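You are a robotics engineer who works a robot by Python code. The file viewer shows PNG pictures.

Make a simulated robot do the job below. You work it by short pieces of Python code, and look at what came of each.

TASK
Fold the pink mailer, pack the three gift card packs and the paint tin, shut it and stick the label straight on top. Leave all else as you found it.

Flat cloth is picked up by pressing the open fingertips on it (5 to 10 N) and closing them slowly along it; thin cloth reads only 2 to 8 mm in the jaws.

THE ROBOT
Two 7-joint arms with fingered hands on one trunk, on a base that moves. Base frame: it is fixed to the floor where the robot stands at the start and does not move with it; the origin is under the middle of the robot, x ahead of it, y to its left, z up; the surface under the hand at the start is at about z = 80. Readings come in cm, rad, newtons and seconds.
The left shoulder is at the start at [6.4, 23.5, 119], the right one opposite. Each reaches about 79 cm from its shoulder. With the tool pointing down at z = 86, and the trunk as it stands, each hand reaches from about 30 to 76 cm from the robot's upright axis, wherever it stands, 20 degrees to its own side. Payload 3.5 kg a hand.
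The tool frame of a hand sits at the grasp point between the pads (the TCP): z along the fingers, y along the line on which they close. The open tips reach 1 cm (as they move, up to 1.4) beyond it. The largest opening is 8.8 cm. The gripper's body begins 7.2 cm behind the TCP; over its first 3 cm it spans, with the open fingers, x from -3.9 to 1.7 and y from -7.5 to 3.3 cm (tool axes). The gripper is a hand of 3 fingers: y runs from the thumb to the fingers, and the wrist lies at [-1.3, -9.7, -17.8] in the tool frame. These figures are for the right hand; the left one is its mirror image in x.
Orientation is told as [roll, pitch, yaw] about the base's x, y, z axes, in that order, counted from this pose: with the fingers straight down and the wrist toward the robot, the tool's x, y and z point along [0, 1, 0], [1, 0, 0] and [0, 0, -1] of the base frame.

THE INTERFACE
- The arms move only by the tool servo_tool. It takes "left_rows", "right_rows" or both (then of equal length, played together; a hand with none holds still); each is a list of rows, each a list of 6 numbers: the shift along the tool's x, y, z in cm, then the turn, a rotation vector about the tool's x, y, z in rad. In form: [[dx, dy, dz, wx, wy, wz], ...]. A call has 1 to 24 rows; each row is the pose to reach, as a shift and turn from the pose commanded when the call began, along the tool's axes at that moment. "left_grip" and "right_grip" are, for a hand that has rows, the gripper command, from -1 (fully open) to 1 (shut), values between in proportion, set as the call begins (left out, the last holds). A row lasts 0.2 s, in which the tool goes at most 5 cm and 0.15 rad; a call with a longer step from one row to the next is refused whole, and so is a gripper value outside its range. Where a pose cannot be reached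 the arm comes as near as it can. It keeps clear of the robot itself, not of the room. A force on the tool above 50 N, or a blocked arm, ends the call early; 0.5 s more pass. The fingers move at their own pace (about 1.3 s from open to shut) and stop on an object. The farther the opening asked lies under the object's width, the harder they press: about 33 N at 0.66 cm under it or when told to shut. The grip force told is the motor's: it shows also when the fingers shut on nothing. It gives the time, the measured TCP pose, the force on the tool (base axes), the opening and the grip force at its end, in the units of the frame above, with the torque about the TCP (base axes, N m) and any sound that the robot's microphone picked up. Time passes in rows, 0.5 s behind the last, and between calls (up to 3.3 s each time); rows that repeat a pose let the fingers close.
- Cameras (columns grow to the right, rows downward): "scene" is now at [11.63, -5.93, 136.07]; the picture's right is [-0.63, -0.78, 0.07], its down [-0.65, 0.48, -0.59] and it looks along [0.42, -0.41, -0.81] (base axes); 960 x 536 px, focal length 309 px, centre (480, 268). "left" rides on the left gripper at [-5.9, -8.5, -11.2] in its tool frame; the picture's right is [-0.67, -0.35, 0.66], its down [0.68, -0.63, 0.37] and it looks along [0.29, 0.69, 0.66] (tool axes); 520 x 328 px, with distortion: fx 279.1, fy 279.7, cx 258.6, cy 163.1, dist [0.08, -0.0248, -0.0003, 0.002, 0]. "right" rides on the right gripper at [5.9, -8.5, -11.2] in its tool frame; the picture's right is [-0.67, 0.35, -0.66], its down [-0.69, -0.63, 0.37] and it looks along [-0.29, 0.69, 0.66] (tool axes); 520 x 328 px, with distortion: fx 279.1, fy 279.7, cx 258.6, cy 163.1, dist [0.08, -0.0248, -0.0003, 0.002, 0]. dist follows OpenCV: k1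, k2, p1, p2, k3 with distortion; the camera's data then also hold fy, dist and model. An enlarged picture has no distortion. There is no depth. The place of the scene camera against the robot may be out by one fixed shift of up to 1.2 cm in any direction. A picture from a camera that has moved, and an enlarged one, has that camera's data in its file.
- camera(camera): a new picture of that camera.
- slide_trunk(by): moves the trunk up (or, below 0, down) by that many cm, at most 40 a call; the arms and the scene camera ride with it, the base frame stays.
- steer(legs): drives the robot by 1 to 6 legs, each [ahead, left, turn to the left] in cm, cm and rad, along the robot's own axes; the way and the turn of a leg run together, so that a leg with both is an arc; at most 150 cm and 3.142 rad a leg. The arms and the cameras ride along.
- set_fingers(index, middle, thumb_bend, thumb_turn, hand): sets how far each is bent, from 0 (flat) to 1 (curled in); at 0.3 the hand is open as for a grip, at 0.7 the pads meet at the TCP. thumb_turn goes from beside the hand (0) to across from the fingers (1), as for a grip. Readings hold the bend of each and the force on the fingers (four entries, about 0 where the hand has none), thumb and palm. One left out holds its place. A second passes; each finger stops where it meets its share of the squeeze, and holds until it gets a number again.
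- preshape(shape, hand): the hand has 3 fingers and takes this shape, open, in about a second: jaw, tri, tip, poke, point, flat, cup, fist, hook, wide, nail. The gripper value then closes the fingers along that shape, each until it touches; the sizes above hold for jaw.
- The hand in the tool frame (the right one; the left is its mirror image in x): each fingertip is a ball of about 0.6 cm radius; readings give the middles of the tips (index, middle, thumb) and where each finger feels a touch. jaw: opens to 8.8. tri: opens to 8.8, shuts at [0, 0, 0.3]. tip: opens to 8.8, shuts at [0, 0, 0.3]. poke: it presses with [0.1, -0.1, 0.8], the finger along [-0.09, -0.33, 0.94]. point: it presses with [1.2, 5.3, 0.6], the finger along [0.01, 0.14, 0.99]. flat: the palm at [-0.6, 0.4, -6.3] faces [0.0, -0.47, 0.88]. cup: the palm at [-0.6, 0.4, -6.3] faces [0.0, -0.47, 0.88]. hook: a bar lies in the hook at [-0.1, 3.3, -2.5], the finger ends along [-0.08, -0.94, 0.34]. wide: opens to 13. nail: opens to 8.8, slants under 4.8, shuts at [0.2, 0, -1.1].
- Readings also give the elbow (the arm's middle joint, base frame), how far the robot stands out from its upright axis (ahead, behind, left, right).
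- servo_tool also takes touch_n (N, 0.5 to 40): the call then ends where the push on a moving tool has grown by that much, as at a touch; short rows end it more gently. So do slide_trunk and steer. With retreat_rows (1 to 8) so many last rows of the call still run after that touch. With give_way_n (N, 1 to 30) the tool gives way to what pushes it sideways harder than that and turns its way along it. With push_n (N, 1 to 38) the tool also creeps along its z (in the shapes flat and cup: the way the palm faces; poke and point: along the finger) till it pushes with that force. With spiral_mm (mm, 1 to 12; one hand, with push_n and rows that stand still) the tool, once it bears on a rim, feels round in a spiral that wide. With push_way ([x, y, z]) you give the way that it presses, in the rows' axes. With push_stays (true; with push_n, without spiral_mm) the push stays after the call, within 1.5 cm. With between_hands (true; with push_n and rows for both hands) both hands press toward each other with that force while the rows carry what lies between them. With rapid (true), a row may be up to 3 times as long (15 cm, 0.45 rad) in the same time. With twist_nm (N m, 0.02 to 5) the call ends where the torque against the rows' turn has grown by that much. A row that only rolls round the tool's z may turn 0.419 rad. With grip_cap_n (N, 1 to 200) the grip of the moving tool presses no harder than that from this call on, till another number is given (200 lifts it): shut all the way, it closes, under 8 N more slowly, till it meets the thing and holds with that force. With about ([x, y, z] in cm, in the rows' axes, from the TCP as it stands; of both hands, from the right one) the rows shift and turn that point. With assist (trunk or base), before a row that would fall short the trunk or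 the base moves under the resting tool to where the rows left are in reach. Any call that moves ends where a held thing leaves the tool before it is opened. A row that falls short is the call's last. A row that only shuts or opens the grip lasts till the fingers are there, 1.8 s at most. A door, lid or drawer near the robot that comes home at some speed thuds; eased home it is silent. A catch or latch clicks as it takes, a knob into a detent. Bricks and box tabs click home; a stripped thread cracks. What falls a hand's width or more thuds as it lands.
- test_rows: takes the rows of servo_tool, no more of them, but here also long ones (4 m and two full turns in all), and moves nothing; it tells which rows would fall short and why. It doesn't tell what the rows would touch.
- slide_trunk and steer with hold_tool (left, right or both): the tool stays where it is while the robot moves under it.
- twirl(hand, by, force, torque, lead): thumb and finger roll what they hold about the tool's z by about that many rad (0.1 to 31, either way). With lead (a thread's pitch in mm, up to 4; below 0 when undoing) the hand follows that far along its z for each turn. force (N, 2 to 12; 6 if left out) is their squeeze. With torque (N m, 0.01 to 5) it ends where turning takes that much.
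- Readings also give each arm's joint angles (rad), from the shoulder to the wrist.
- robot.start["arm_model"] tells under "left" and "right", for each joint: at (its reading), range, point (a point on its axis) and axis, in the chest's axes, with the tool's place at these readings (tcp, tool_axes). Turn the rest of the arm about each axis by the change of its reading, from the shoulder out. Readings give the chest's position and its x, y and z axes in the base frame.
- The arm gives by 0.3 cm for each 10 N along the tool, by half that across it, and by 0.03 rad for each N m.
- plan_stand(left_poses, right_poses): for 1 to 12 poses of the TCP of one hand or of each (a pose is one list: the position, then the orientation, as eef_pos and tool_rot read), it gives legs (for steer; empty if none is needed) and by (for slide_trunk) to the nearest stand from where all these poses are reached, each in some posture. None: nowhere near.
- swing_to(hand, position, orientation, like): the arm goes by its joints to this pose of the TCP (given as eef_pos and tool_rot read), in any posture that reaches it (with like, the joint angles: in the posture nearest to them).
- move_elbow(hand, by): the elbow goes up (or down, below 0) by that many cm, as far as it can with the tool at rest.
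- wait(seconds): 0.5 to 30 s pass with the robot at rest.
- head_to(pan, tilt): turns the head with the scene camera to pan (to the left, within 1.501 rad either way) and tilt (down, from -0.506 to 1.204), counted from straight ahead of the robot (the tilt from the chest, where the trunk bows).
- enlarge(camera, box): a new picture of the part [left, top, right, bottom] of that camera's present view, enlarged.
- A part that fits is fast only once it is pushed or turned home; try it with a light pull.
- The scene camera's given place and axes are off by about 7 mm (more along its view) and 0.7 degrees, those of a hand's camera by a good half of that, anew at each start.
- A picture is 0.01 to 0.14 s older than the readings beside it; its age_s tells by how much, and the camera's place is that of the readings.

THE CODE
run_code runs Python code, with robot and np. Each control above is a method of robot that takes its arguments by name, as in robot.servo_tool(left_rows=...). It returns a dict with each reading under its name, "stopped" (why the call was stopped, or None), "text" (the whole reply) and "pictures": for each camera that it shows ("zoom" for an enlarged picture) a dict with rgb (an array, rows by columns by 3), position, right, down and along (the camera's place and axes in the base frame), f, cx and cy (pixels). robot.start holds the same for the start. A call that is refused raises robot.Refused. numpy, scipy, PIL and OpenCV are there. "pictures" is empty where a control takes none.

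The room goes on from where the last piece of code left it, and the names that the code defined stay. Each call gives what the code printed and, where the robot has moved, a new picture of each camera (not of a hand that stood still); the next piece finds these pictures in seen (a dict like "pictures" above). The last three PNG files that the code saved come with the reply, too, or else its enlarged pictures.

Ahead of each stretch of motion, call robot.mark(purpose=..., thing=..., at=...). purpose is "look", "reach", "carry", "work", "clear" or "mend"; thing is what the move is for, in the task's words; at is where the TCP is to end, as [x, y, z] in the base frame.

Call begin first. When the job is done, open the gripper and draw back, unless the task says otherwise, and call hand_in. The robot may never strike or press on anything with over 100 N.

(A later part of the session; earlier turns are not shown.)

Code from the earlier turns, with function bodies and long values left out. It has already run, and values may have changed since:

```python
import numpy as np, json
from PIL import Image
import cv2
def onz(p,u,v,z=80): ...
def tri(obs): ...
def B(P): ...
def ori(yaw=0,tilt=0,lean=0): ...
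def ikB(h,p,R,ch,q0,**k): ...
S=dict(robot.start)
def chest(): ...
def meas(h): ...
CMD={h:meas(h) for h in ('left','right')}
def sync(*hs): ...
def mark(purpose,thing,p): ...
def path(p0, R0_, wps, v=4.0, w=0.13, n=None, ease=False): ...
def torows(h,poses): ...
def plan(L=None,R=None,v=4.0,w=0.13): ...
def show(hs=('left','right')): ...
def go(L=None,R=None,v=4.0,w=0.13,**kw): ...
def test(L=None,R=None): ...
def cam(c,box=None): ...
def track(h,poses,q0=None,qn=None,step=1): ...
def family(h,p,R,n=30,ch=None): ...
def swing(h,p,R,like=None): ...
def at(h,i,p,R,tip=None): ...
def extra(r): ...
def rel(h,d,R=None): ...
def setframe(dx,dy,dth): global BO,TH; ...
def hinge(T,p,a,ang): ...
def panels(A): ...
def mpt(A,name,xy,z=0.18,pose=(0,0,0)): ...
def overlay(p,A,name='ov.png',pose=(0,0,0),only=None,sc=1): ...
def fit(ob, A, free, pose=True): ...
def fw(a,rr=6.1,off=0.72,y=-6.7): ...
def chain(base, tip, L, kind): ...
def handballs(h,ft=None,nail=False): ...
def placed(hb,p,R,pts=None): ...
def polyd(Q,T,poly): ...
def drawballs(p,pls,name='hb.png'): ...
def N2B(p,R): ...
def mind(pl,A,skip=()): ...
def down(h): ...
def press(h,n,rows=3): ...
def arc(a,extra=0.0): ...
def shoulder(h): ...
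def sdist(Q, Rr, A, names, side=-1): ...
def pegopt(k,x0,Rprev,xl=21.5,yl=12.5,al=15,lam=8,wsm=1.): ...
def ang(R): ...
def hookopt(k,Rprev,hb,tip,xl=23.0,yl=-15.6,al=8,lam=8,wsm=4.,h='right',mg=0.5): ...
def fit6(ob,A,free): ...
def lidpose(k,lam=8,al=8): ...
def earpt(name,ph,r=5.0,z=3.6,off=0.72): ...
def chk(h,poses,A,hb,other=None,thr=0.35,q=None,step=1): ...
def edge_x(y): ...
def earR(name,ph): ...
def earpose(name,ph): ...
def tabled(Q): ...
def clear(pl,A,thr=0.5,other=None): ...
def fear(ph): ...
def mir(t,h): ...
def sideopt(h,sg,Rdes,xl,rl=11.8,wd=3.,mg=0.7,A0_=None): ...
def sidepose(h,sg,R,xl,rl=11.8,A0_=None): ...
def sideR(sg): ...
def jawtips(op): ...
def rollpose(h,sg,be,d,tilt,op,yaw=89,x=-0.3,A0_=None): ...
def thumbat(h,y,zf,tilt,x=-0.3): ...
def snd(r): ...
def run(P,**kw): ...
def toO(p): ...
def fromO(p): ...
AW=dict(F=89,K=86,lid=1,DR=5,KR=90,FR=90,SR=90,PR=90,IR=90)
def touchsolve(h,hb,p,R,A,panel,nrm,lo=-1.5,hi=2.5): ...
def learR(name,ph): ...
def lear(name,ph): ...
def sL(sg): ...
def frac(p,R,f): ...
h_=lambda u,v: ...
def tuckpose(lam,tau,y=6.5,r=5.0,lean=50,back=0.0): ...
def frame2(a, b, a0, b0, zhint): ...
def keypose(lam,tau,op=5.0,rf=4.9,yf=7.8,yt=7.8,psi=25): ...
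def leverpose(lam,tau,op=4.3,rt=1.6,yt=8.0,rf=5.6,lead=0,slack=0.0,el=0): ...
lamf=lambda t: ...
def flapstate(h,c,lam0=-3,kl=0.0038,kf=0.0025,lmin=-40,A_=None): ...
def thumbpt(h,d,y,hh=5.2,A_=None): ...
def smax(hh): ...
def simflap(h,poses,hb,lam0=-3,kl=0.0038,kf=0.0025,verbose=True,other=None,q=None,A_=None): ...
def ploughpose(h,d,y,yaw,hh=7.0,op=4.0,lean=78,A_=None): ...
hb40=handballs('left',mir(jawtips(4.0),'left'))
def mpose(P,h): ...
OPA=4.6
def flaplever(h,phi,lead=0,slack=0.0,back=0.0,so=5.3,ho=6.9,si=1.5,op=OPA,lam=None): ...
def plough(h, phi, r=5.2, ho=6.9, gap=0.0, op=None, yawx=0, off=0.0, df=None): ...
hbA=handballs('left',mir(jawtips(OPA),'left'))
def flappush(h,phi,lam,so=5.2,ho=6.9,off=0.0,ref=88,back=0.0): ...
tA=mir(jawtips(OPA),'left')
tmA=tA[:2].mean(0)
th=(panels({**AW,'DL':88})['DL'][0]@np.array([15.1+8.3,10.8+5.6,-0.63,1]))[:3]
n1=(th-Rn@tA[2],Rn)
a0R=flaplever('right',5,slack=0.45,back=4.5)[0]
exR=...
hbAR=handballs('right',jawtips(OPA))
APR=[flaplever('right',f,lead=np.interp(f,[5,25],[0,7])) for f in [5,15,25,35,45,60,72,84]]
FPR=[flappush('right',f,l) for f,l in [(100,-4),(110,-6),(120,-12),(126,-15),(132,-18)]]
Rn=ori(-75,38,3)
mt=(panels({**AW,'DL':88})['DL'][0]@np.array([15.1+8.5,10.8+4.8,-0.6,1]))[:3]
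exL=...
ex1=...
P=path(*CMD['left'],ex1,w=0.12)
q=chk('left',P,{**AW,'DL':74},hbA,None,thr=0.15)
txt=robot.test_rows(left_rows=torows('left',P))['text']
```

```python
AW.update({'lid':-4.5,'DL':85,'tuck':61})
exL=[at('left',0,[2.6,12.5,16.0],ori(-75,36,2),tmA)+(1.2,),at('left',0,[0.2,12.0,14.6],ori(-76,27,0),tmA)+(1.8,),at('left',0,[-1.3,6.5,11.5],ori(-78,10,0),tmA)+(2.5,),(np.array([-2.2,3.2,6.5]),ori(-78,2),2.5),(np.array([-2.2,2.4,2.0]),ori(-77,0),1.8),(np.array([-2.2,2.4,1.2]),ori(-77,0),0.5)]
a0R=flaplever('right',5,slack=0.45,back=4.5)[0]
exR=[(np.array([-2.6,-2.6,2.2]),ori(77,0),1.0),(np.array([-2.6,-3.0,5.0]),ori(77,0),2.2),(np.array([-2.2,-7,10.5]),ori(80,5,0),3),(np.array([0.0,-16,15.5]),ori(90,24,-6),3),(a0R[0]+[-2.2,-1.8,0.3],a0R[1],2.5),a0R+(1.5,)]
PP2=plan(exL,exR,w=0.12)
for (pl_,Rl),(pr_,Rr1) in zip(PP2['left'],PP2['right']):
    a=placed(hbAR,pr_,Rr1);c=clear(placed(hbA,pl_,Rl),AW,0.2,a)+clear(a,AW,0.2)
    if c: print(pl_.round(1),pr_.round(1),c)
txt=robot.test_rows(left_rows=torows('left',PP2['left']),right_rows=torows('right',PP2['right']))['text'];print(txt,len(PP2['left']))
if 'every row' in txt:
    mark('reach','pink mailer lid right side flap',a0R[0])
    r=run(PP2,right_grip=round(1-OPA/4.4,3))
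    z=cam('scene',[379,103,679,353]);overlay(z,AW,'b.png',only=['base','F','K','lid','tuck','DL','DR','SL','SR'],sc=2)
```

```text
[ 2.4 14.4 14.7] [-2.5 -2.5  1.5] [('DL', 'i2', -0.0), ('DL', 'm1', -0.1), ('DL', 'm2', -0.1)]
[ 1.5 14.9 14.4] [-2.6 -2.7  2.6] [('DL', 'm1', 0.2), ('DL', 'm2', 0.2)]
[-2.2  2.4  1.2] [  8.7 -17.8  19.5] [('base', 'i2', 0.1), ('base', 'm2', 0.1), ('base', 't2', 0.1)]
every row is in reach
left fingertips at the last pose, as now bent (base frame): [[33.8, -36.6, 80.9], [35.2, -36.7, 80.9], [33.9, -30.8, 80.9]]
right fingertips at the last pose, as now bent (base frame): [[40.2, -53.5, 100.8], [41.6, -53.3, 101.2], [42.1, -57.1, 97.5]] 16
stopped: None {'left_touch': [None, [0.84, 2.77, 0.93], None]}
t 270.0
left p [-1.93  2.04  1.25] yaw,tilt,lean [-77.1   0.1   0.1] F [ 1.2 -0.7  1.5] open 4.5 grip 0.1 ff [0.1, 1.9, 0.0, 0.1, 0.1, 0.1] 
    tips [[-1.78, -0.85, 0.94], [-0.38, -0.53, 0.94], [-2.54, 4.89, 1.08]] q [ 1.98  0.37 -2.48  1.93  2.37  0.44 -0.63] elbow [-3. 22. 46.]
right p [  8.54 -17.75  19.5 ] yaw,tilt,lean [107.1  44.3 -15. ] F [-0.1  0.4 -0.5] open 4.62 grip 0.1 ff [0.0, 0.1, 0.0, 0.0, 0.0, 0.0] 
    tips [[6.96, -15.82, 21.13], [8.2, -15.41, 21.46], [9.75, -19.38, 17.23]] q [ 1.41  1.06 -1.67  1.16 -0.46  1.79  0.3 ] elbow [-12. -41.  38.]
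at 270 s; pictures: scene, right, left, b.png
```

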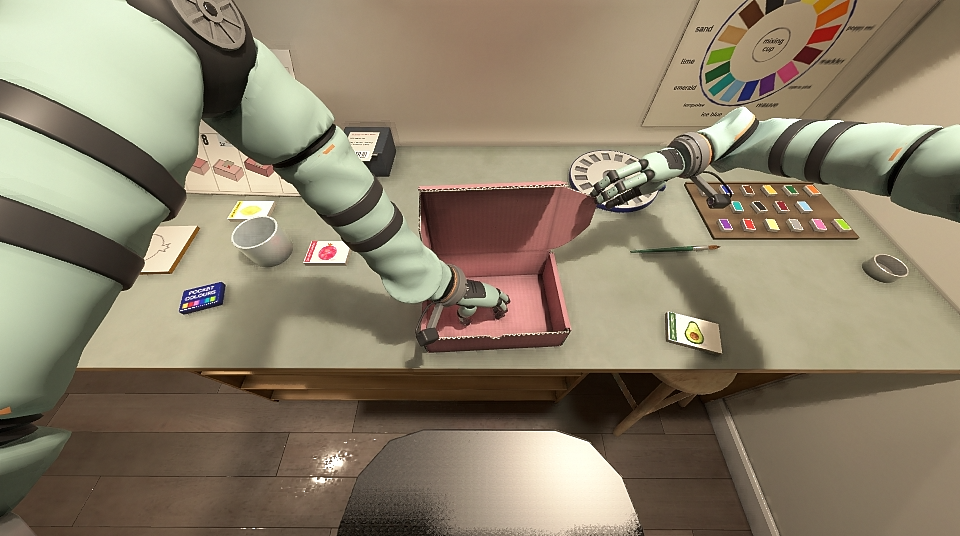

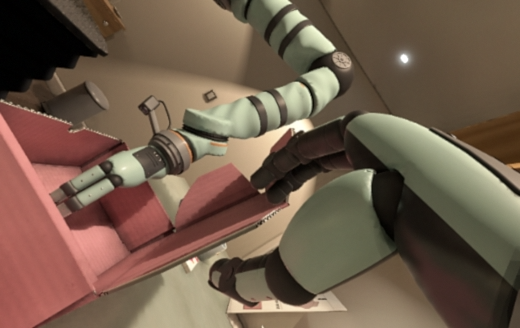

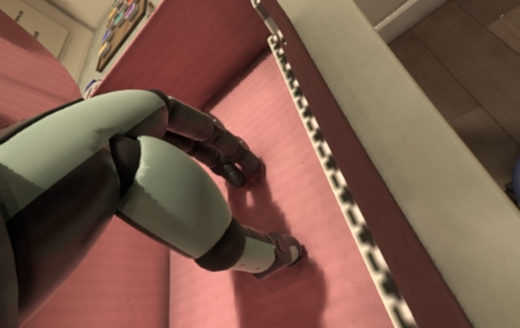

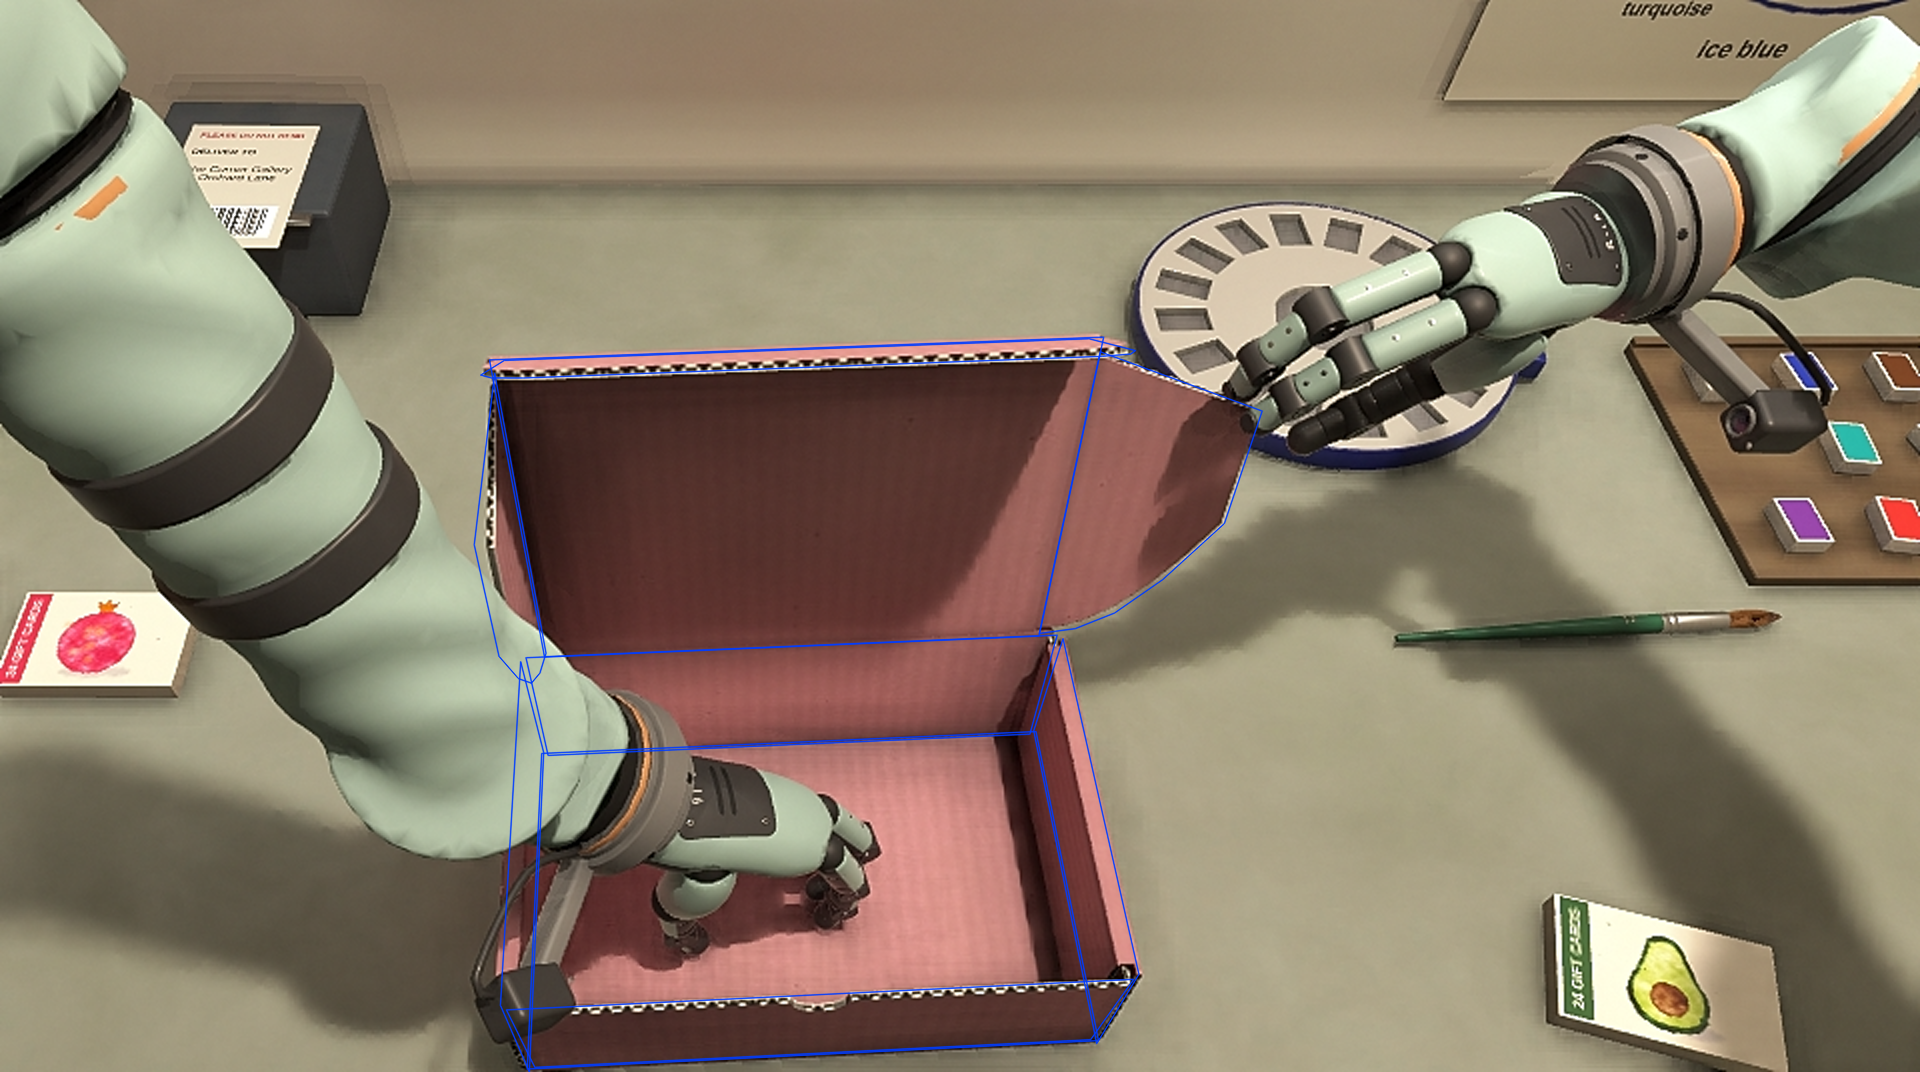

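```python
AW['DL']=88
APR=[flaplever('right',f,lead=np.interp(f,[5,25],[0,7])) for f in [5,15,25,35,45,60,72,83]]
FPR=[flappush('right',f,l) for f,l in [(100,-4),(110,-6),(120,-12),(126,-15.5)]]
a1R=flaplever('right',5,slack=0.35)[0]
seqR=[a1R+(1.2,)]+[k[0]+(1.0,) for k in APR]+[k[0]+(0.6,) for k in FPR]
P=path(*CMD['right'],seqR,w=0.075)
plL=placed(hbA,*meas('left'),ikB('left',*meas('left'),chest(),np.array(S['left_joint angles']),it=5)[2])
q=chk('right',[k[0] for k in APR+FPR],[k[1] for k in APR+FPR],hbAR,plL,thr=-0.8)
txt=robot.test_rows(right_rows=torows('right',[s_[:2] for s_ in seqR]))['text'];print(txt,len(P))
if 'every row' in txt:
    mark('work','pink mailer base',CMD['left'][0])
    press('left',22)
    mark('work','pink mailer lid right side flap',FPR[-1][0][0])
    r=go(R=seqR,w=0.075,touch_n=12);print(snd(r))
    z=cam('scene',[379,103,679,353]);overlay(z,FPR[-1][1],'b.png',only=['base','F','K','lid','tuck','DL','DR','SL','SR'],sc=2)
    pl=cam('right');overlay(pl,FPR[-1][1],'c.png',only=['lid','tuck','DR'],sc=2)
```

```text
0 [  8.6 -14.5  16.7] [100.  48.  -9.] [ 1.33  1.02 -1.66  1.2  -0.29  1.61  0.41] 0.0 []
1 [  7.7 -14.2  16.8] [87. 46. -9.] [ 1.29  1.19 -1.63  1.51 -0.04  1.16  0.51] 0.0 []
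2 [  7.  -13.8  16.9] [74. 45. -9.] [ 1.22  1.32 -1.56  1.78  0.23  0.75  0.5 ] 0.0 []
3 [  6.5 -13.3  16.9] [ 64.  43. -10.] [ 1.07  1.37 -1.4   1.96  0.5   0.44  0.38] 0.0 []
4 [  6.1 -12.8  17. ] [ 54.  42. -11.] [ 0.7   1.31 -0.95  2.1   0.87  0.06  0.13] 0.0 []
5 [  5.7 -11.9  17. ] [ 40.  41. -12.] [ 0.28  0.86 -0.4   2.26  0.73 -0.63  0.28] 0.0 []
6 [  5.6 -11.1  17. ] [ 28.  40. -13.] [ 0.21  0.58 -0.36  2.35  0.47 -0.96  0.43] 0.0 []
7 [  5.6 -10.4  17. ] [ 17.  39. -14.] [ 0.19  0.35 -0.41  2.37  0.22 -1.18  0.5 ] 0.0 []
8 [ 5.5 -9.4 17.1] [ 19.  41. -15.] [ 0.18  0.36 -0.43  2.37  0.2  -1.12  0.48] 0.0 []
9 [ 5.9 -8.5 17.2] [ 19.  40. -15.] [ 0.21  0.33 -0.45  2.35  0.2  -1.16  0.49] 0.0 []
10 [ 7.  -7.7 17.4] [ 19.  38. -14.] [ 0.27  0.29 -0.44  2.31  0.26 -1.24  0.49] 0.0 []
11 [ 7.8 -7.2 17.4] [ 20.  37. -13.] [ 0.31  0.27 -0.43  2.28  0.29 -1.28  0.5 ] 0.0 []
every row is in reach
right fingertips at the last pose, as now bent (base frame): [[44.6, -43.6, 98.7], [44.9, -44.9, 99.0], [40.2, -45.7, 95.4]] 33
None {'left_mean force': [0.52, -0.31, 17.74], 'left_still pressing with': 22, 'left_touch': [[-0.87, 3.01, 1.05], [0.75, 2.86, 0.97], [-0.3, -3.3, 0.92]], 'right_mean force': [0.0, -0.06, 0.3]}
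stopped: None {'left_still pressing with': 22, 'left_touch': [[-0.87, 3.12, 1.05], [0.67, 2.77, 0.96], [-0.27, -3.3, 0.99]], 'right_touch': [None, [-1.27, 2.7, 0.37], [0.44, -2.64, 0.32]]}
stopped: None {'left_still pressing with': 22, 'left_touch': [[-0.89, 3.14, 1.02], [0.8, 2.87, 0.96], [-0.27, -3.32, 0.83]], 'right_touch': [None, None, [0.28, -2.74, 0.54]]}
t 280.6
right p [ 7.73 -7.16 17.28] yaw,tilt,lean [ 19.7  36.6 -13.2] F [-1.8 -1.4 -0.2] open 4.82 grip 0.1 ff [0.0, 0.1, 0.0, 0.0, 2.2, 0.0] 
    tips [[9.84, -5.55, 18.62], [10.22, -6.76, 18.97], [5.73, -8.48, 15.3]] q [ 0.33  0.31 -0.46  2.28  0.28 -1.29  0.57] elbow [-27. -29.  10.]
[]
at 281 s; pictures: scene, right, b.png, c.png
```

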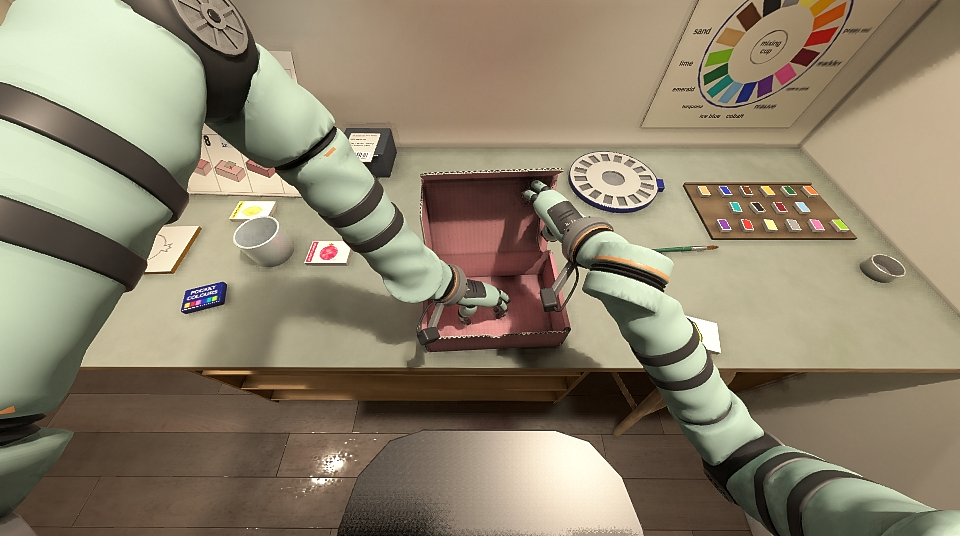

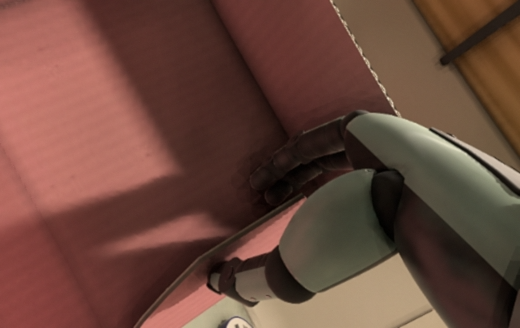

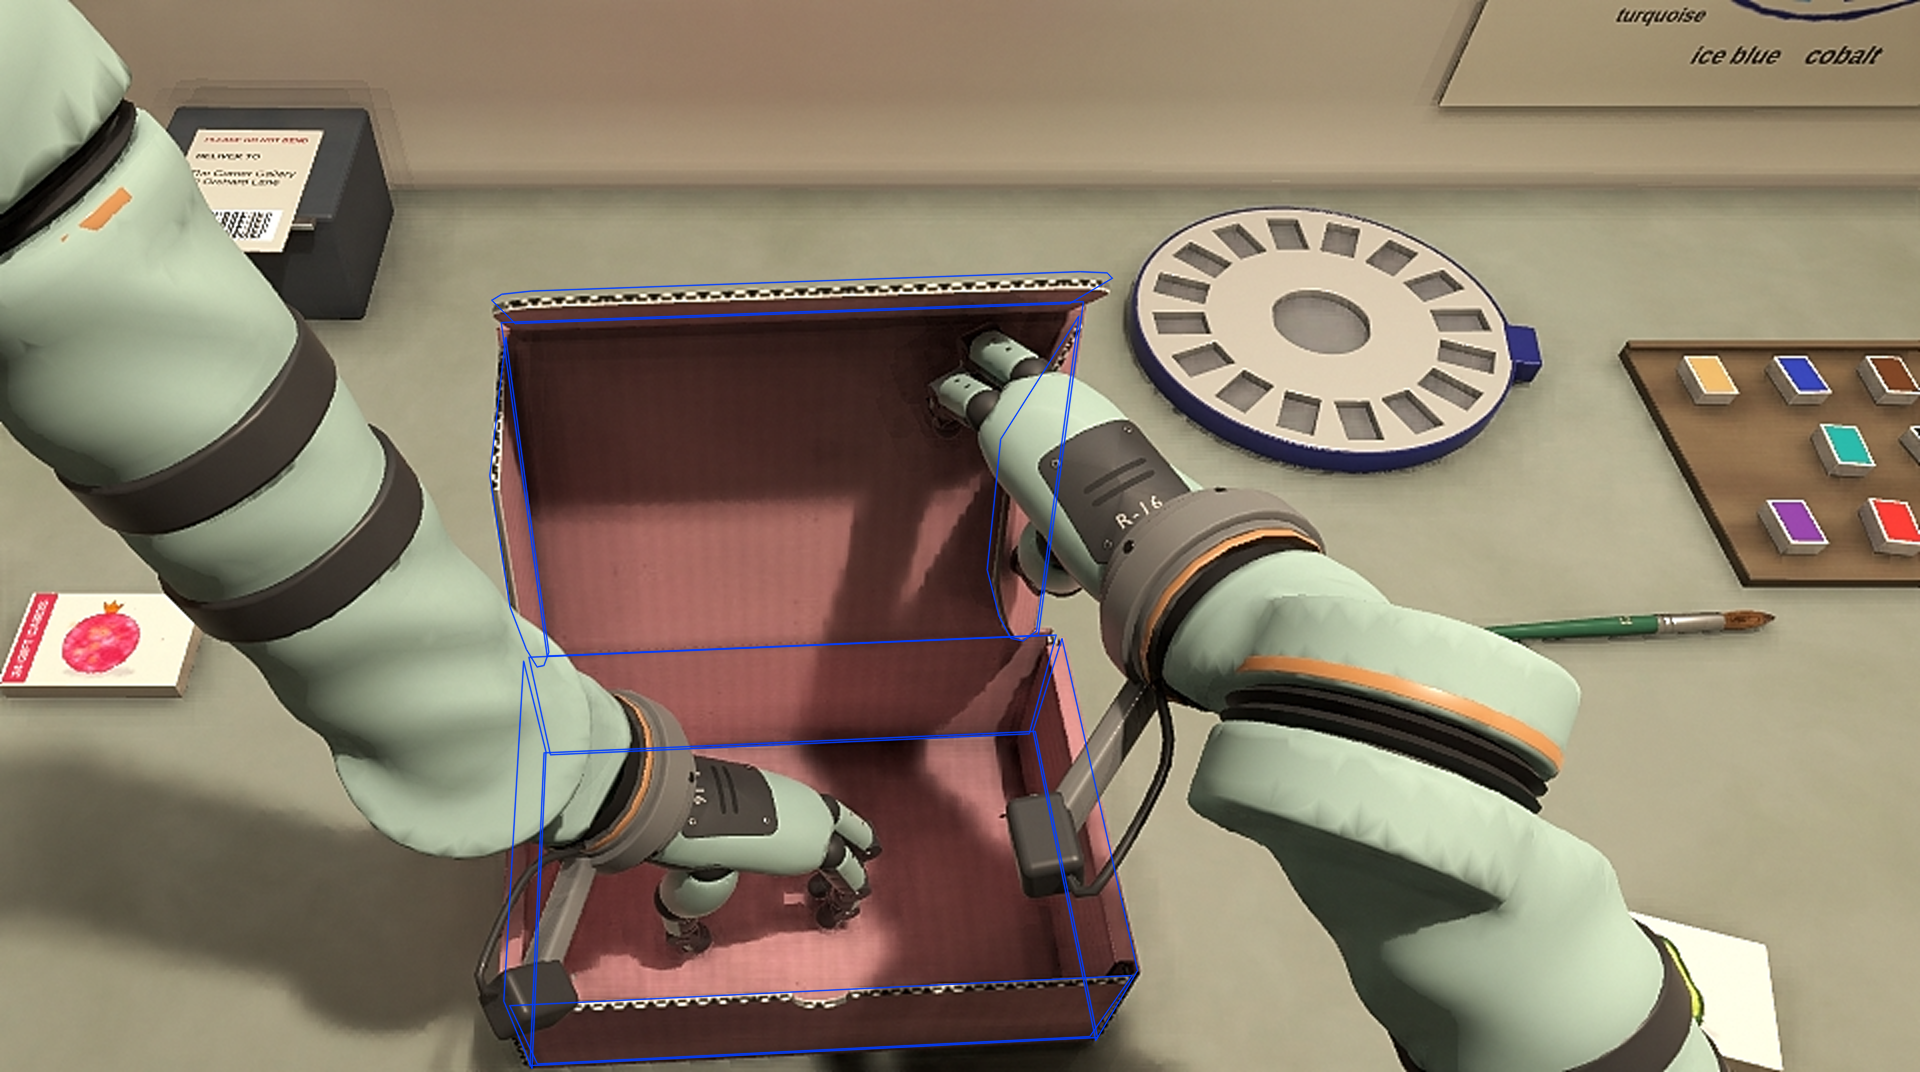

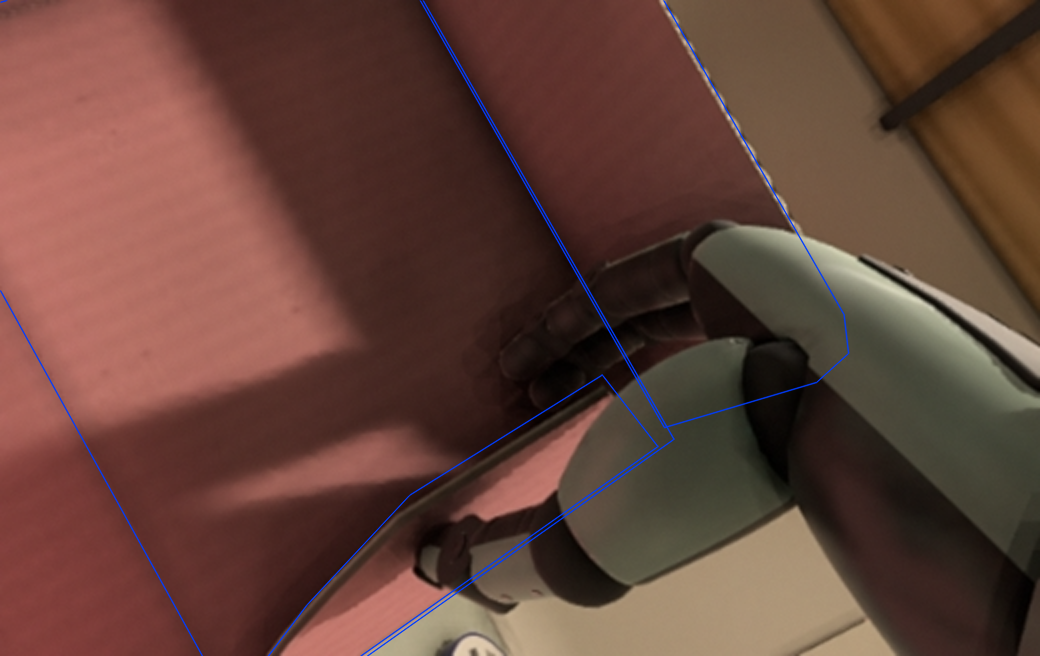

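```python
tAR=jawtips(OPA);tmAR=tAR[:2].mean(0)
fin=[flappush('right',131,-17.5,so=5.1)[0]+(0.55,),flappush('right',136,-19,so=5.0)[0]+(0.55,)]
BK=[flappush('right',f,l,so=5.1)[0]+(0.9,) for f,l in [(122,-13),(107,-8.5),(93,-6)]]
exR=[at('right',0,[4.7,-9.7,15.8],ori(18,33,-11),tmAR)+(1.5,),at('right',0,[1.2,-9.9,13.2],ori(14,22,-6),tmAR)+(2.0,),at('right',0,[-0.6,-13,12.6],ori(8,14,-3),tmAR)+(2.5,)]
P=path(*BK[-1][:2],exR,w=0.1)
q=chk('right',P,{**AW,'lid':-6,'DR':88},hbAR,plL,thr=0.3)
txt=robot.test_rows(right_rows=torows('right',[s_[:2] for s_ in fin+BK]+P))['text'];print(txt)
```

```text
0 [  4.8 -10.2  16.4] [ 19.  38. -13.] [ 0.19  0.41 -0.44  2.37  0.24 -1.18  0.55] 0.0 [('DR', 't2', -0.3)]
1 [  3.7 -10.4  15.6] [ 18.  36. -12.] [ 0.16  0.39 -0.44  2.4   0.26 -1.22  0.56] 0.0 [('DR', 'm2', 0.2)]
2 [  2.6 -10.5  14.7] [ 18.  34. -11.] [ 0.13  0.38 -0.44  2.42  0.28 -1.27  0.57] 0.0 [('DR', 'm0', 0.1), ('DR', 'm1', 0.2), ('DR', 'm2', 0.0)]
3 [  1.3 -10.5  13.9] [ 17.  30. -10.] [ 0.1   0.34 -0.44  2.44  0.31 -1.37  0.6 ] 0.0 [('DR', 'm0', 0.1), ('DR', 'm1', 0.1), ('DR', 'm2', -0.1)]
4 [ -0.2 -10.5  13.1] [16. 26. -8.] [ 0.08  0.28 -0.44  2.47  0.34 -1.5   0.63] 0.0 [('DR', 'm1', 0.0), ('DR', 'm2', -0.0)]
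5 [ -1.6 -10.6  12.4] [14. 22. -6.] [ 0.05  0.22 -0.43  2.49  0.37 -1.62  0.66] 0.0 []
6 [ -2.5 -11.9  12.3] [11. 18. -4.] [ 0.04  0.16 -0.38  2.49  0.44 -1.76  0.69] 1.4 []
7 [ -3.5 -13.2  12.2] [ 8. 14. -3.] [ 0.03  0.09 -0.32  2.49  0.5  -1.9   0.71] 2.6 []
right hand would fall short: row 12, 13 (row 12: joint 4 at its end (1 is at the shoulder); short by 0.5 cm and 0.035 rad; the last pose is in reach with the trunk moved by 5.0 cm; with assist the robot looks for a place from which the rows are in reach)
right fingertips at the last pose, as now bent (base frame): [[33.1, -48.5, 92.5], [33.0, -49.9, 92.6], [27.3, -48.9, 91.1]]
at 281 s; pictures: scene
```

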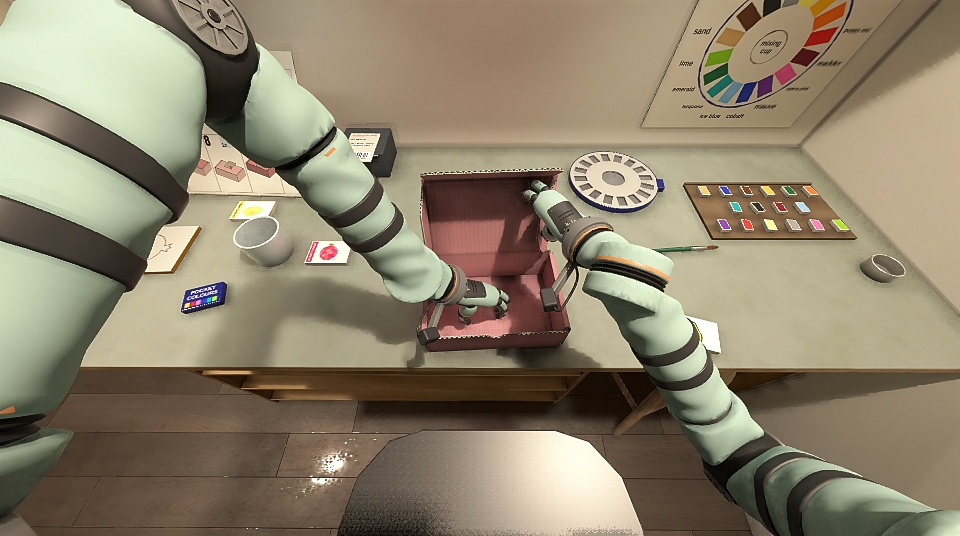

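```python
def topface(pic,pts,zt):
    Q=np.array([B(onz(pic,u,v,80.05+zt)) for u,v in pts]);c=Q.mean(0)
    e=[Q[(i+1)%4]-Q[i] for i in range(4)];d=(e[0]-e[2])/2;d2=(e[1]-e[3])/2
    print(Q[:,:2].round(2).tolist(),'centre',c.round(2),'sides',[round(float(np.linalg.norm(x)),2) for x in e],'dirs',np.degrees(np.arctan2(d[1],d[0])).round(1),np.degrees(np.arctan2(d2[1],d2[0])).round(1));return c
c=topface(z,[h_(u-5,v-2) for u,v in [(1559,895),(1774,945),(1787,1071),(1556,1025)]],1.2)
exR=[at('right',0,[4.7,-9.4,15.6],ori(18,32,-10),tmAR)+(1.5,),at('right',0,[1.2,-9.4,12.6],ori(15,17,-5),tmAR)+(2.0,),at('right',0,[0.6,-13,11.2],ori(9,7,-2),tmAR)+(2.5,),(np.array([-2.0,-20,10.5]),ori(0,2),3.2),(np.array([c[0]-0.5,c[1],7.5]),ori(-17,0),3.2)]
P=path(*BK[-1][:2],exR,w=0.1)
q=chk('right',P,{**AW,'lid':-6,'DR':88},hbAR,plL,thr=0.3)
txt=robot.test_rows(right_rows=torows('right',[s_[:2] for s_ in fin+BK]+P))['text'];print(txt)
```

```text
[[-2.59, -32.93], [-5.39, -41.2], [-10.81, -39.08], [-8.42, -30.49]] centre [ -6.8  -35.93   1.2 ] sides [8.73, 5.82, 8.91, 6.32] dirs -107.1 157.9
0 [  4.7 -10.1  16.3] [ 19.  38. -13.] [ 0.19  0.4  -0.44  2.38  0.25 -1.19  0.56] 0.0 [('DR', 't2', -0.3)]
1 [  3.6 -10.2  15.4] [ 18.  35. -12.] [ 0.16  0.38 -0.44  2.4   0.27 -1.25  0.57] 0.0 []
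2 [  2.4 -10.2  14.5] [ 18.  32. -10.] [ 0.13  0.36 -0.44  2.42  0.3  -1.3   0.59] 0.0 [('DR', 'm0', 0.2), ('DR', 'm2', 0.3)]
3 [  1.2 -10.2  13.7] [17. 28. -9.] [ 0.12  0.31 -0.43  2.44  0.35 -1.44  0.62] 0.0 [('DR', 'm2', 0.3)]
4 [ -0.1 -10.1  12.9] [16. 23. -7.] [ 0.11  0.25 -0.43  2.46  0.42 -1.6   0.65] 0.0 []
5 [ -1.4 -10.   12.1] [15. 18. -5.] [ 0.1   0.18 -0.41  2.47  0.47 -1.75  0.69] 0.0 []
6 [ -1.9 -11.3  11.7] [13. 13. -4.] [ 0.11  0.12 -0.35  2.46  0.55 -1.89  0.72] 0.0 [('DR', 'm0', 0.2), ('DR', 'm1', 0.0)]
7 [ -2.2 -12.8  11.3] [10.  9. -2.] [ 0.12  0.06 -0.27  2.46  0.64 -2.04  0.75] 0.0 []
8 [ -2.2 -15.3  10.9] [ 6.  6. -1.] [ 0.13  0.03 -0.17  2.45  0.71 -2.13  0.77] 0.0 []
9 [ -2.1 -18.4  10.7] [ 2.  3. -0.] [ 0.14  0.02 -0.05  2.43  0.78 -2.2   0.79] 0.0 []
10 [ -2.5 -21.4  10.2] [-1.  2.  0.] [ 0.14  0.03  0.04  2.43  0.83 -2.22  0.79] 0.0 []
11 [ -3.4 -24.3   9.7] [-5.  1.  0.] [ 0.1   0.06  0.12  2.44  0.87 -2.2   0.78] 0.0 []
12 [ -4.4 -27.2   9.1] [-8.  1.  0.] [ 0.06  0.09  0.2   2.44  0.9  -2.17  0.77] 0.0 []
13 [ -5.4 -30.1   8.6] [-11.   1.   0.] [ 0.03  0.12  0.28  2.43  0.93 -2.13  0.75] 0.0 []
14 [ -6.3 -33.    8. ] [-14.   0.   0.] [-0.01  0.16  0.36  2.41  0.96 -2.09  0.73] 0.0 []
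15 [ -7.3 -35.9   7.5] [-17.  -0.   0.] [-0.04  0.19  0.43  2.38  0.98 -2.05  0.72] 0.0 []
every row is in reach
right fingertips at the last pose, as now bent (base frame): [[25.4, -71.5, 87.1], [24.8, -72.8, 87.1], [19.9, -69.3, 87.1]]
at 281 s; pictures: scene
```

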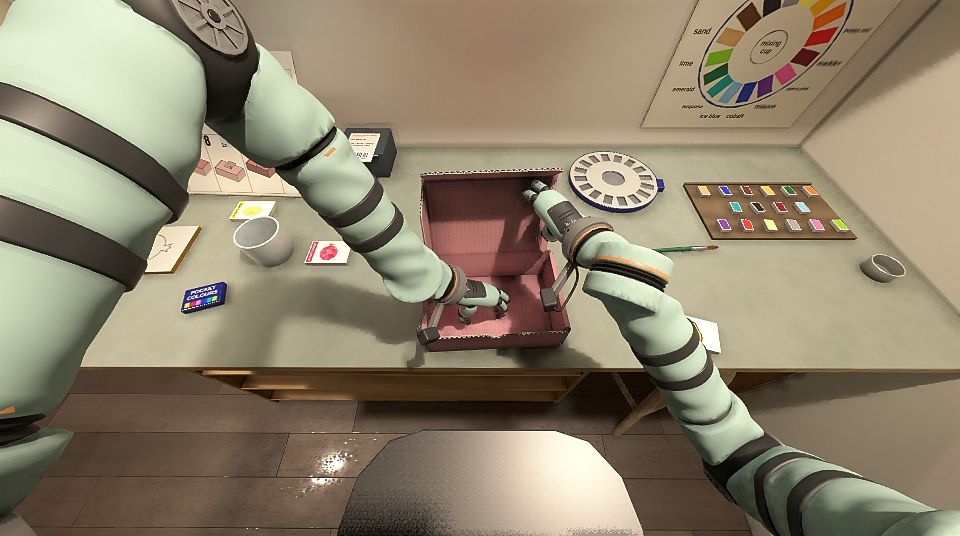

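```python
mark('work','pink mailer lid right side flap',fin[-1][0])
r=go(R=fin,quiet=True,touch_n=10)
pl=cam('right');overlay(pl,{**AW,'lid':-19,'DR':133},'c.png',only=['lid','tuck','DR'],sc=2)
mark('clear','pink mailer lid right side flap',exR[2][0])
r=go(R=BK+exR[:3],w=0.1,quiet=True)
hov=(np.array([c[0]-0.3,c[1],7.0]),ori(-19.5,0),3.2)
pL=CMD['left'][0]
upL=[(np.r_[pL[:2],2.4],CMD['left'][1],1.0),(np.array([-2.4,3.2,7.0]),ori(-77,1),2.5),(np.array([-2.8,7,11.5]),ori(-76,3),3),(np.array([-3.0,17,13.5]),ori(-72,3),3.5)]
mark('reach','avocado gift card pack',hov[0])
r=go(L=upL,R=[exR[3],hov],w=0.11,right_grip=-1)
z=cam('scene',[379,103,679,353]);overlay(z,{**AW,'lid':-6,'DR':88},'b.png',only=['base','F','K','lid','tuck','DL','DR','SL','SR'],sc=2)
pr=cam('right');Image.fromarray(cv2.resize(pr['rgb'],None,fx=2,fy=2,interpolation=cv2.INTER_CUBIC)).save('a.png')
```

```text
stopped: None {'left_still pressing with': 22, 'left_touch': [None, [0.76, 2.73, 0.94], [-0.41, -3.26, 1.05]], 'right_touch': [None, None, [0.23, -2.63, 0.47]]}
stopped: None {'left_still pressing with': 22, 'left_touch': [[-0.73, 3.04, 0.97], [0.65, 2.86, 0.99], [-0.28, -3.29, 0.97]]}
t 288.7
left p [-2.98 17.   13.48] yaw,tilt,lean [-72.    3.   -0.1] F [-0.2 -0.3  0.1] open 4.62 grip 0.0 ff [0.0, 0.0, 0.1, 0.0, 0.0, 0.1] 
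    tips [[-2.56, 14.09, 13.28], [-1.3, 14.47, 13.32], [-3.94, 19.84, 12.98]] q [ 2.18  1.17 -2.57  2.33  2.33  0.11 -0.8 ] elbow [-12.  43.  54.]
right p [ -7.1  -35.86   7.03] yaw,tilt,lean [-19.4  -0.1   0.1] F [ 0.2 -0.7 -0.2] open 8.23 grip 0.0 ff [0.0, 0.0, 0.1, 0.1, 0.0, 0.1] 
    tips [[-2.31, -36.95, 6.82], [-2.62, -38.42, 6.73], [-11.86, -34.17, 6.96]] q [-0.1   0.36  0.32  2.39  0.97 -1.96  0.89] elbow [-41. -32.   9.]
at 289 s; pictures: scene, right, left, c.png, b.png, a.png
```

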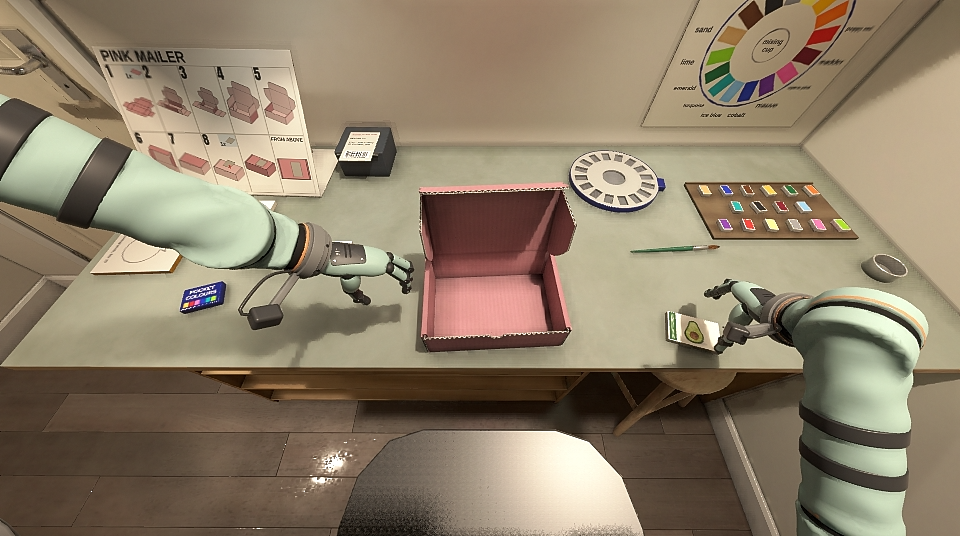

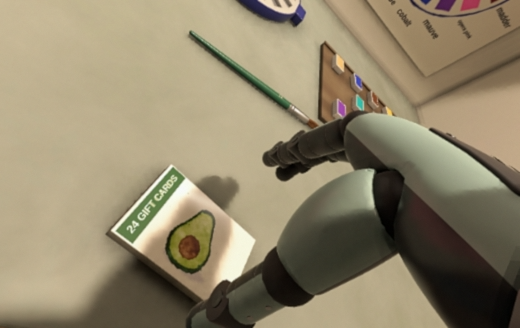

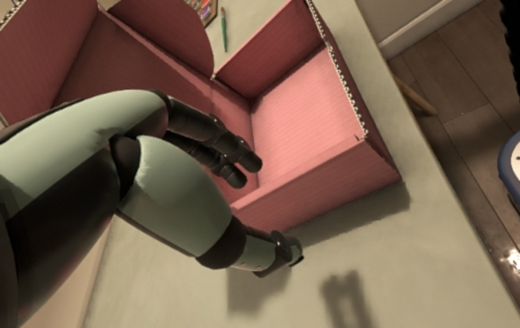

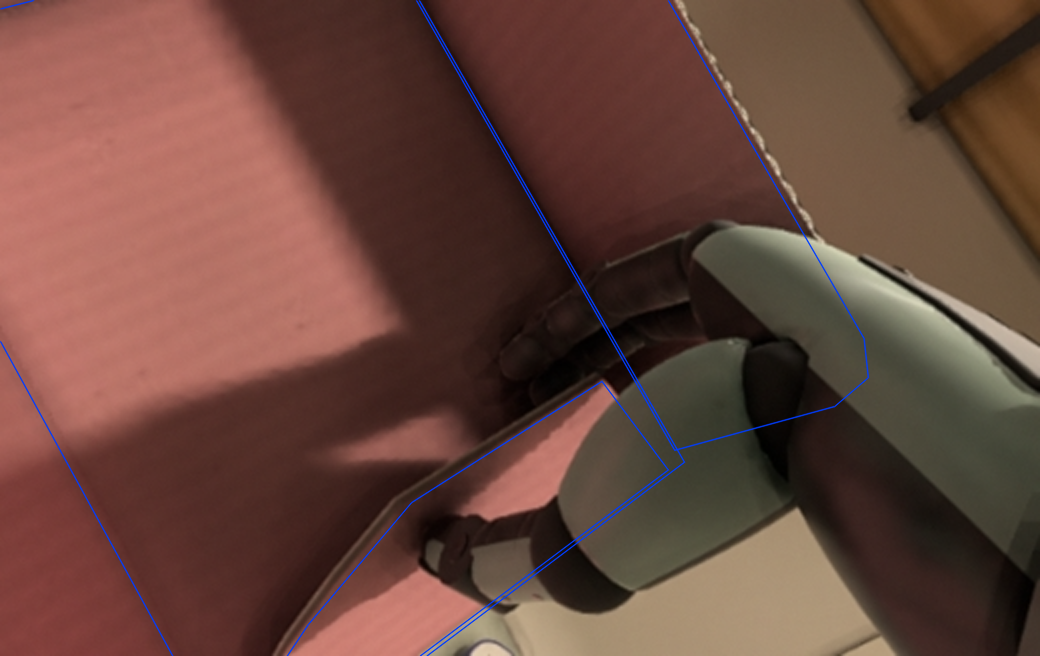

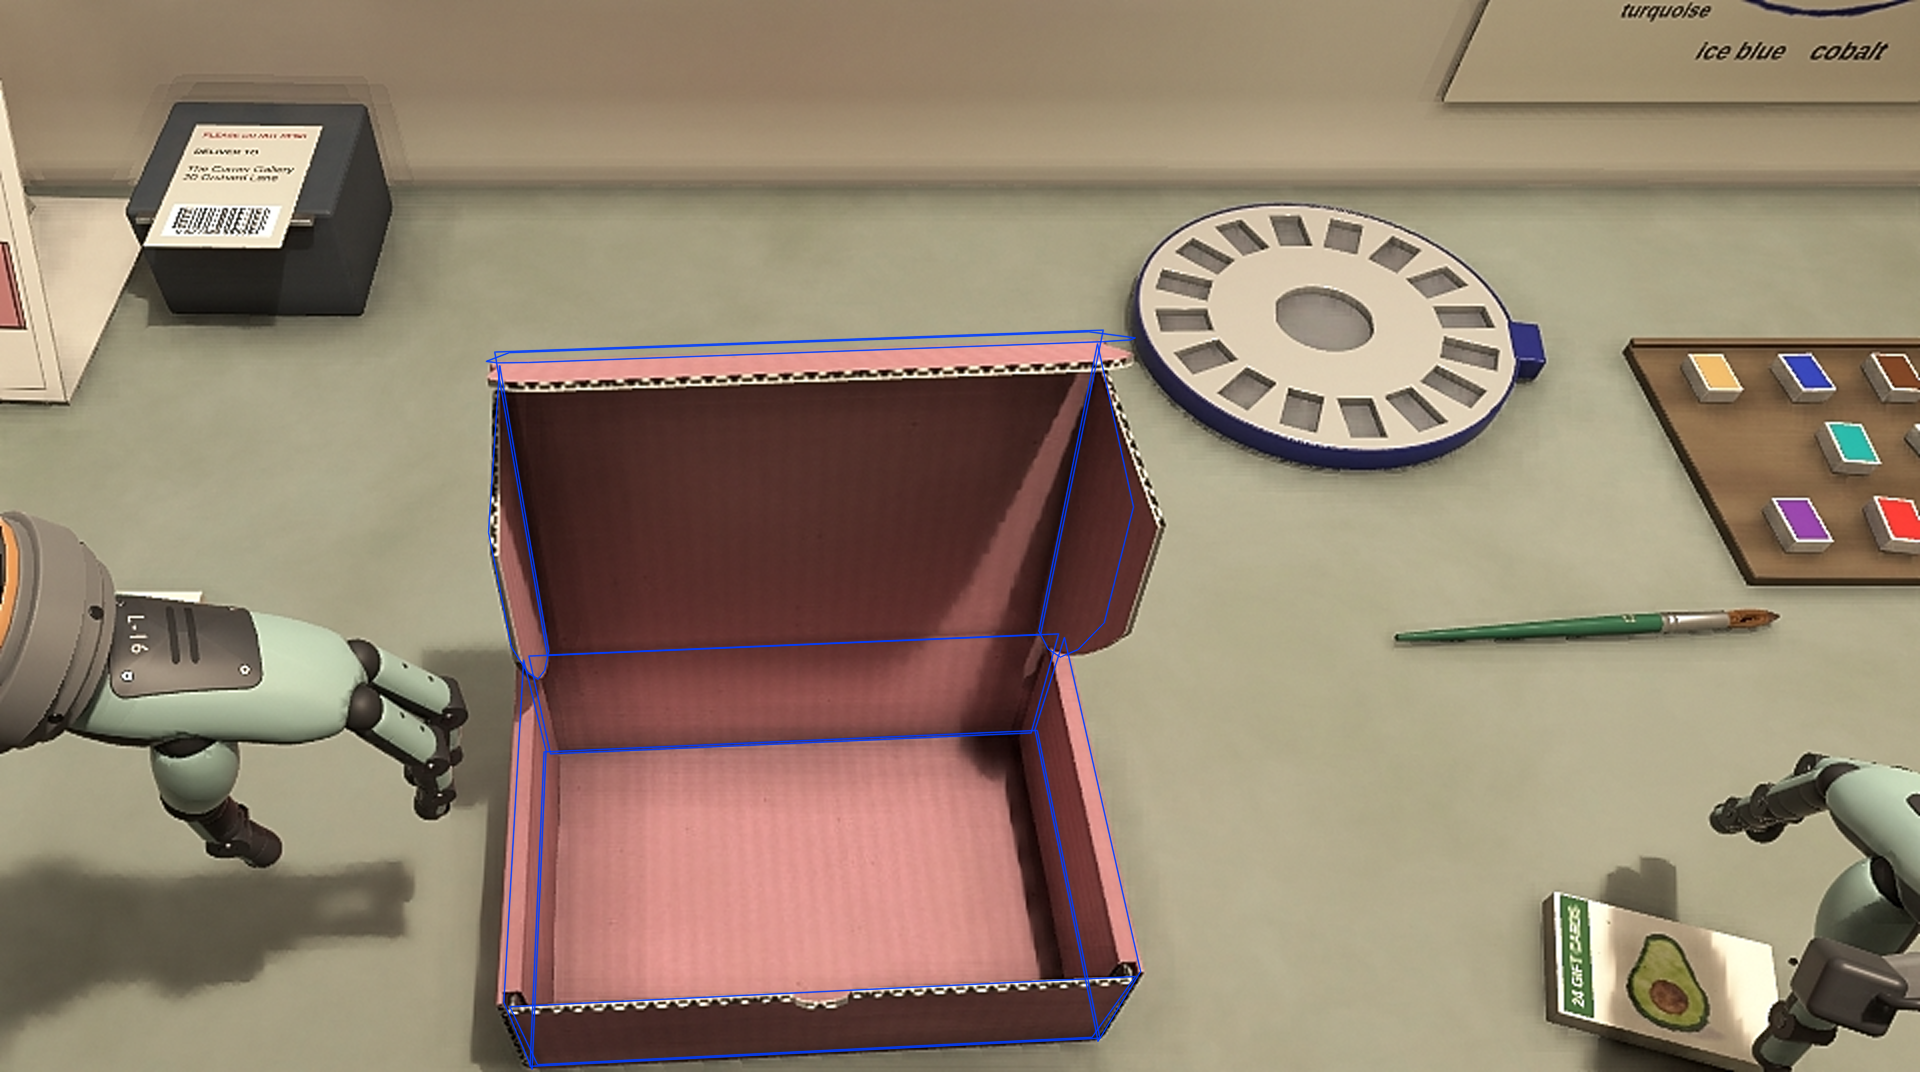

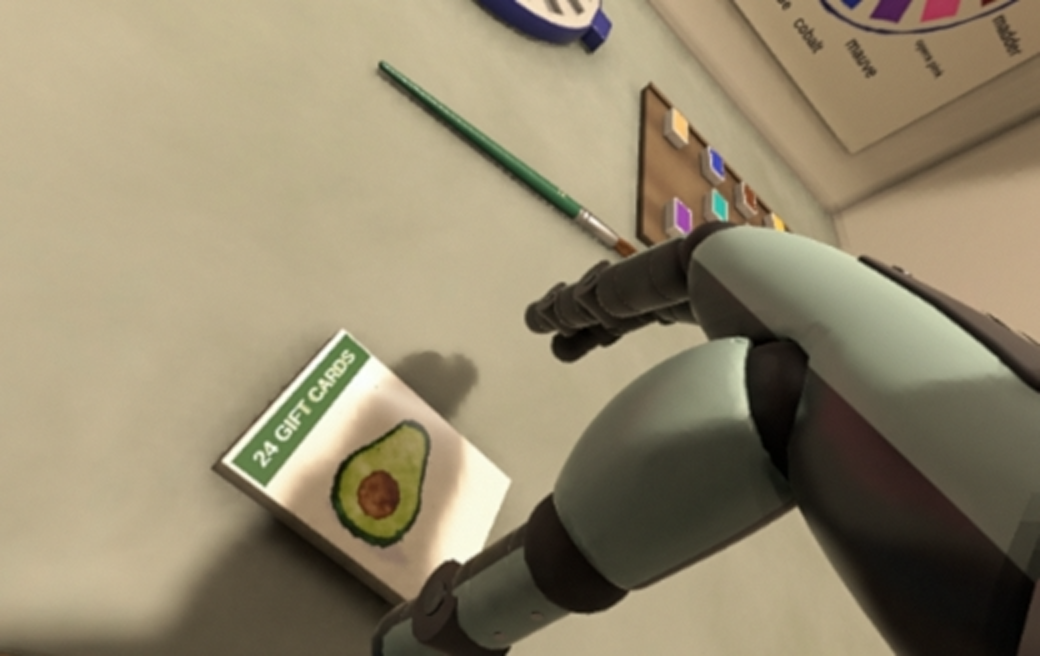

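```python
for a_,b_ in [((343,329),(1558,893)),((511,481),(1773,943)),((220,461),(1555,1023))]:
    X,e=tri([(pr,*h_(*a_)),(z,*h_(*b_))]);print(B(X).round(2),e,B(onz(pr,*h_(*a_),81.3)).round(2),B(onz(z,*h_(*b_),81.3)).round(2))
print(B(onz(z,*h_(1542,901),80.05)),B(onz(z,*h_(1545,1024),80.05)))
ob=[(z,'DR',(27.1,-17.15),h_(1159,525)),(z,'DL',(27.1,17.15),h_(499,553)),(z,'lid',(30.1,-10.8),h_(1104,346)),(z,'tuck',(36.9,0),h_(812,371))]
a,_=fit(ob,AW,['lid','DL','DR','tuck'],pose=False);AW.update(a)
```

```text
[ -2.78 -32.7    1.46] [0.07, 0.07] [ -2.73 -32.73   1.25] [ -2.61 -32.9    1.25]
[ -5.35 -41.36   0.84] [0.13, 0.13] [ -5.65 -40.92   1.25] [ -5.39 -41.13   1.25]
[ -8.06 -30.88   0.62] [0.12, 0.12] [ -8.12 -30.75   1.25] [ -8.41 -30.47   1.25]
[ -2.391 -32.897   0.   ] [ -7.998 -30.839   0.   ]
pose [0. 0. 0.] {'lid': -2.8, 'DL': 91.3, 'DR': 80.6, 'tuck': 58.6} res [ 0.   0.1 -0.  -0.   2.1 -1.4  3.3 -0. ]
at 289 s; pictures: none, as the robot has not moved
```

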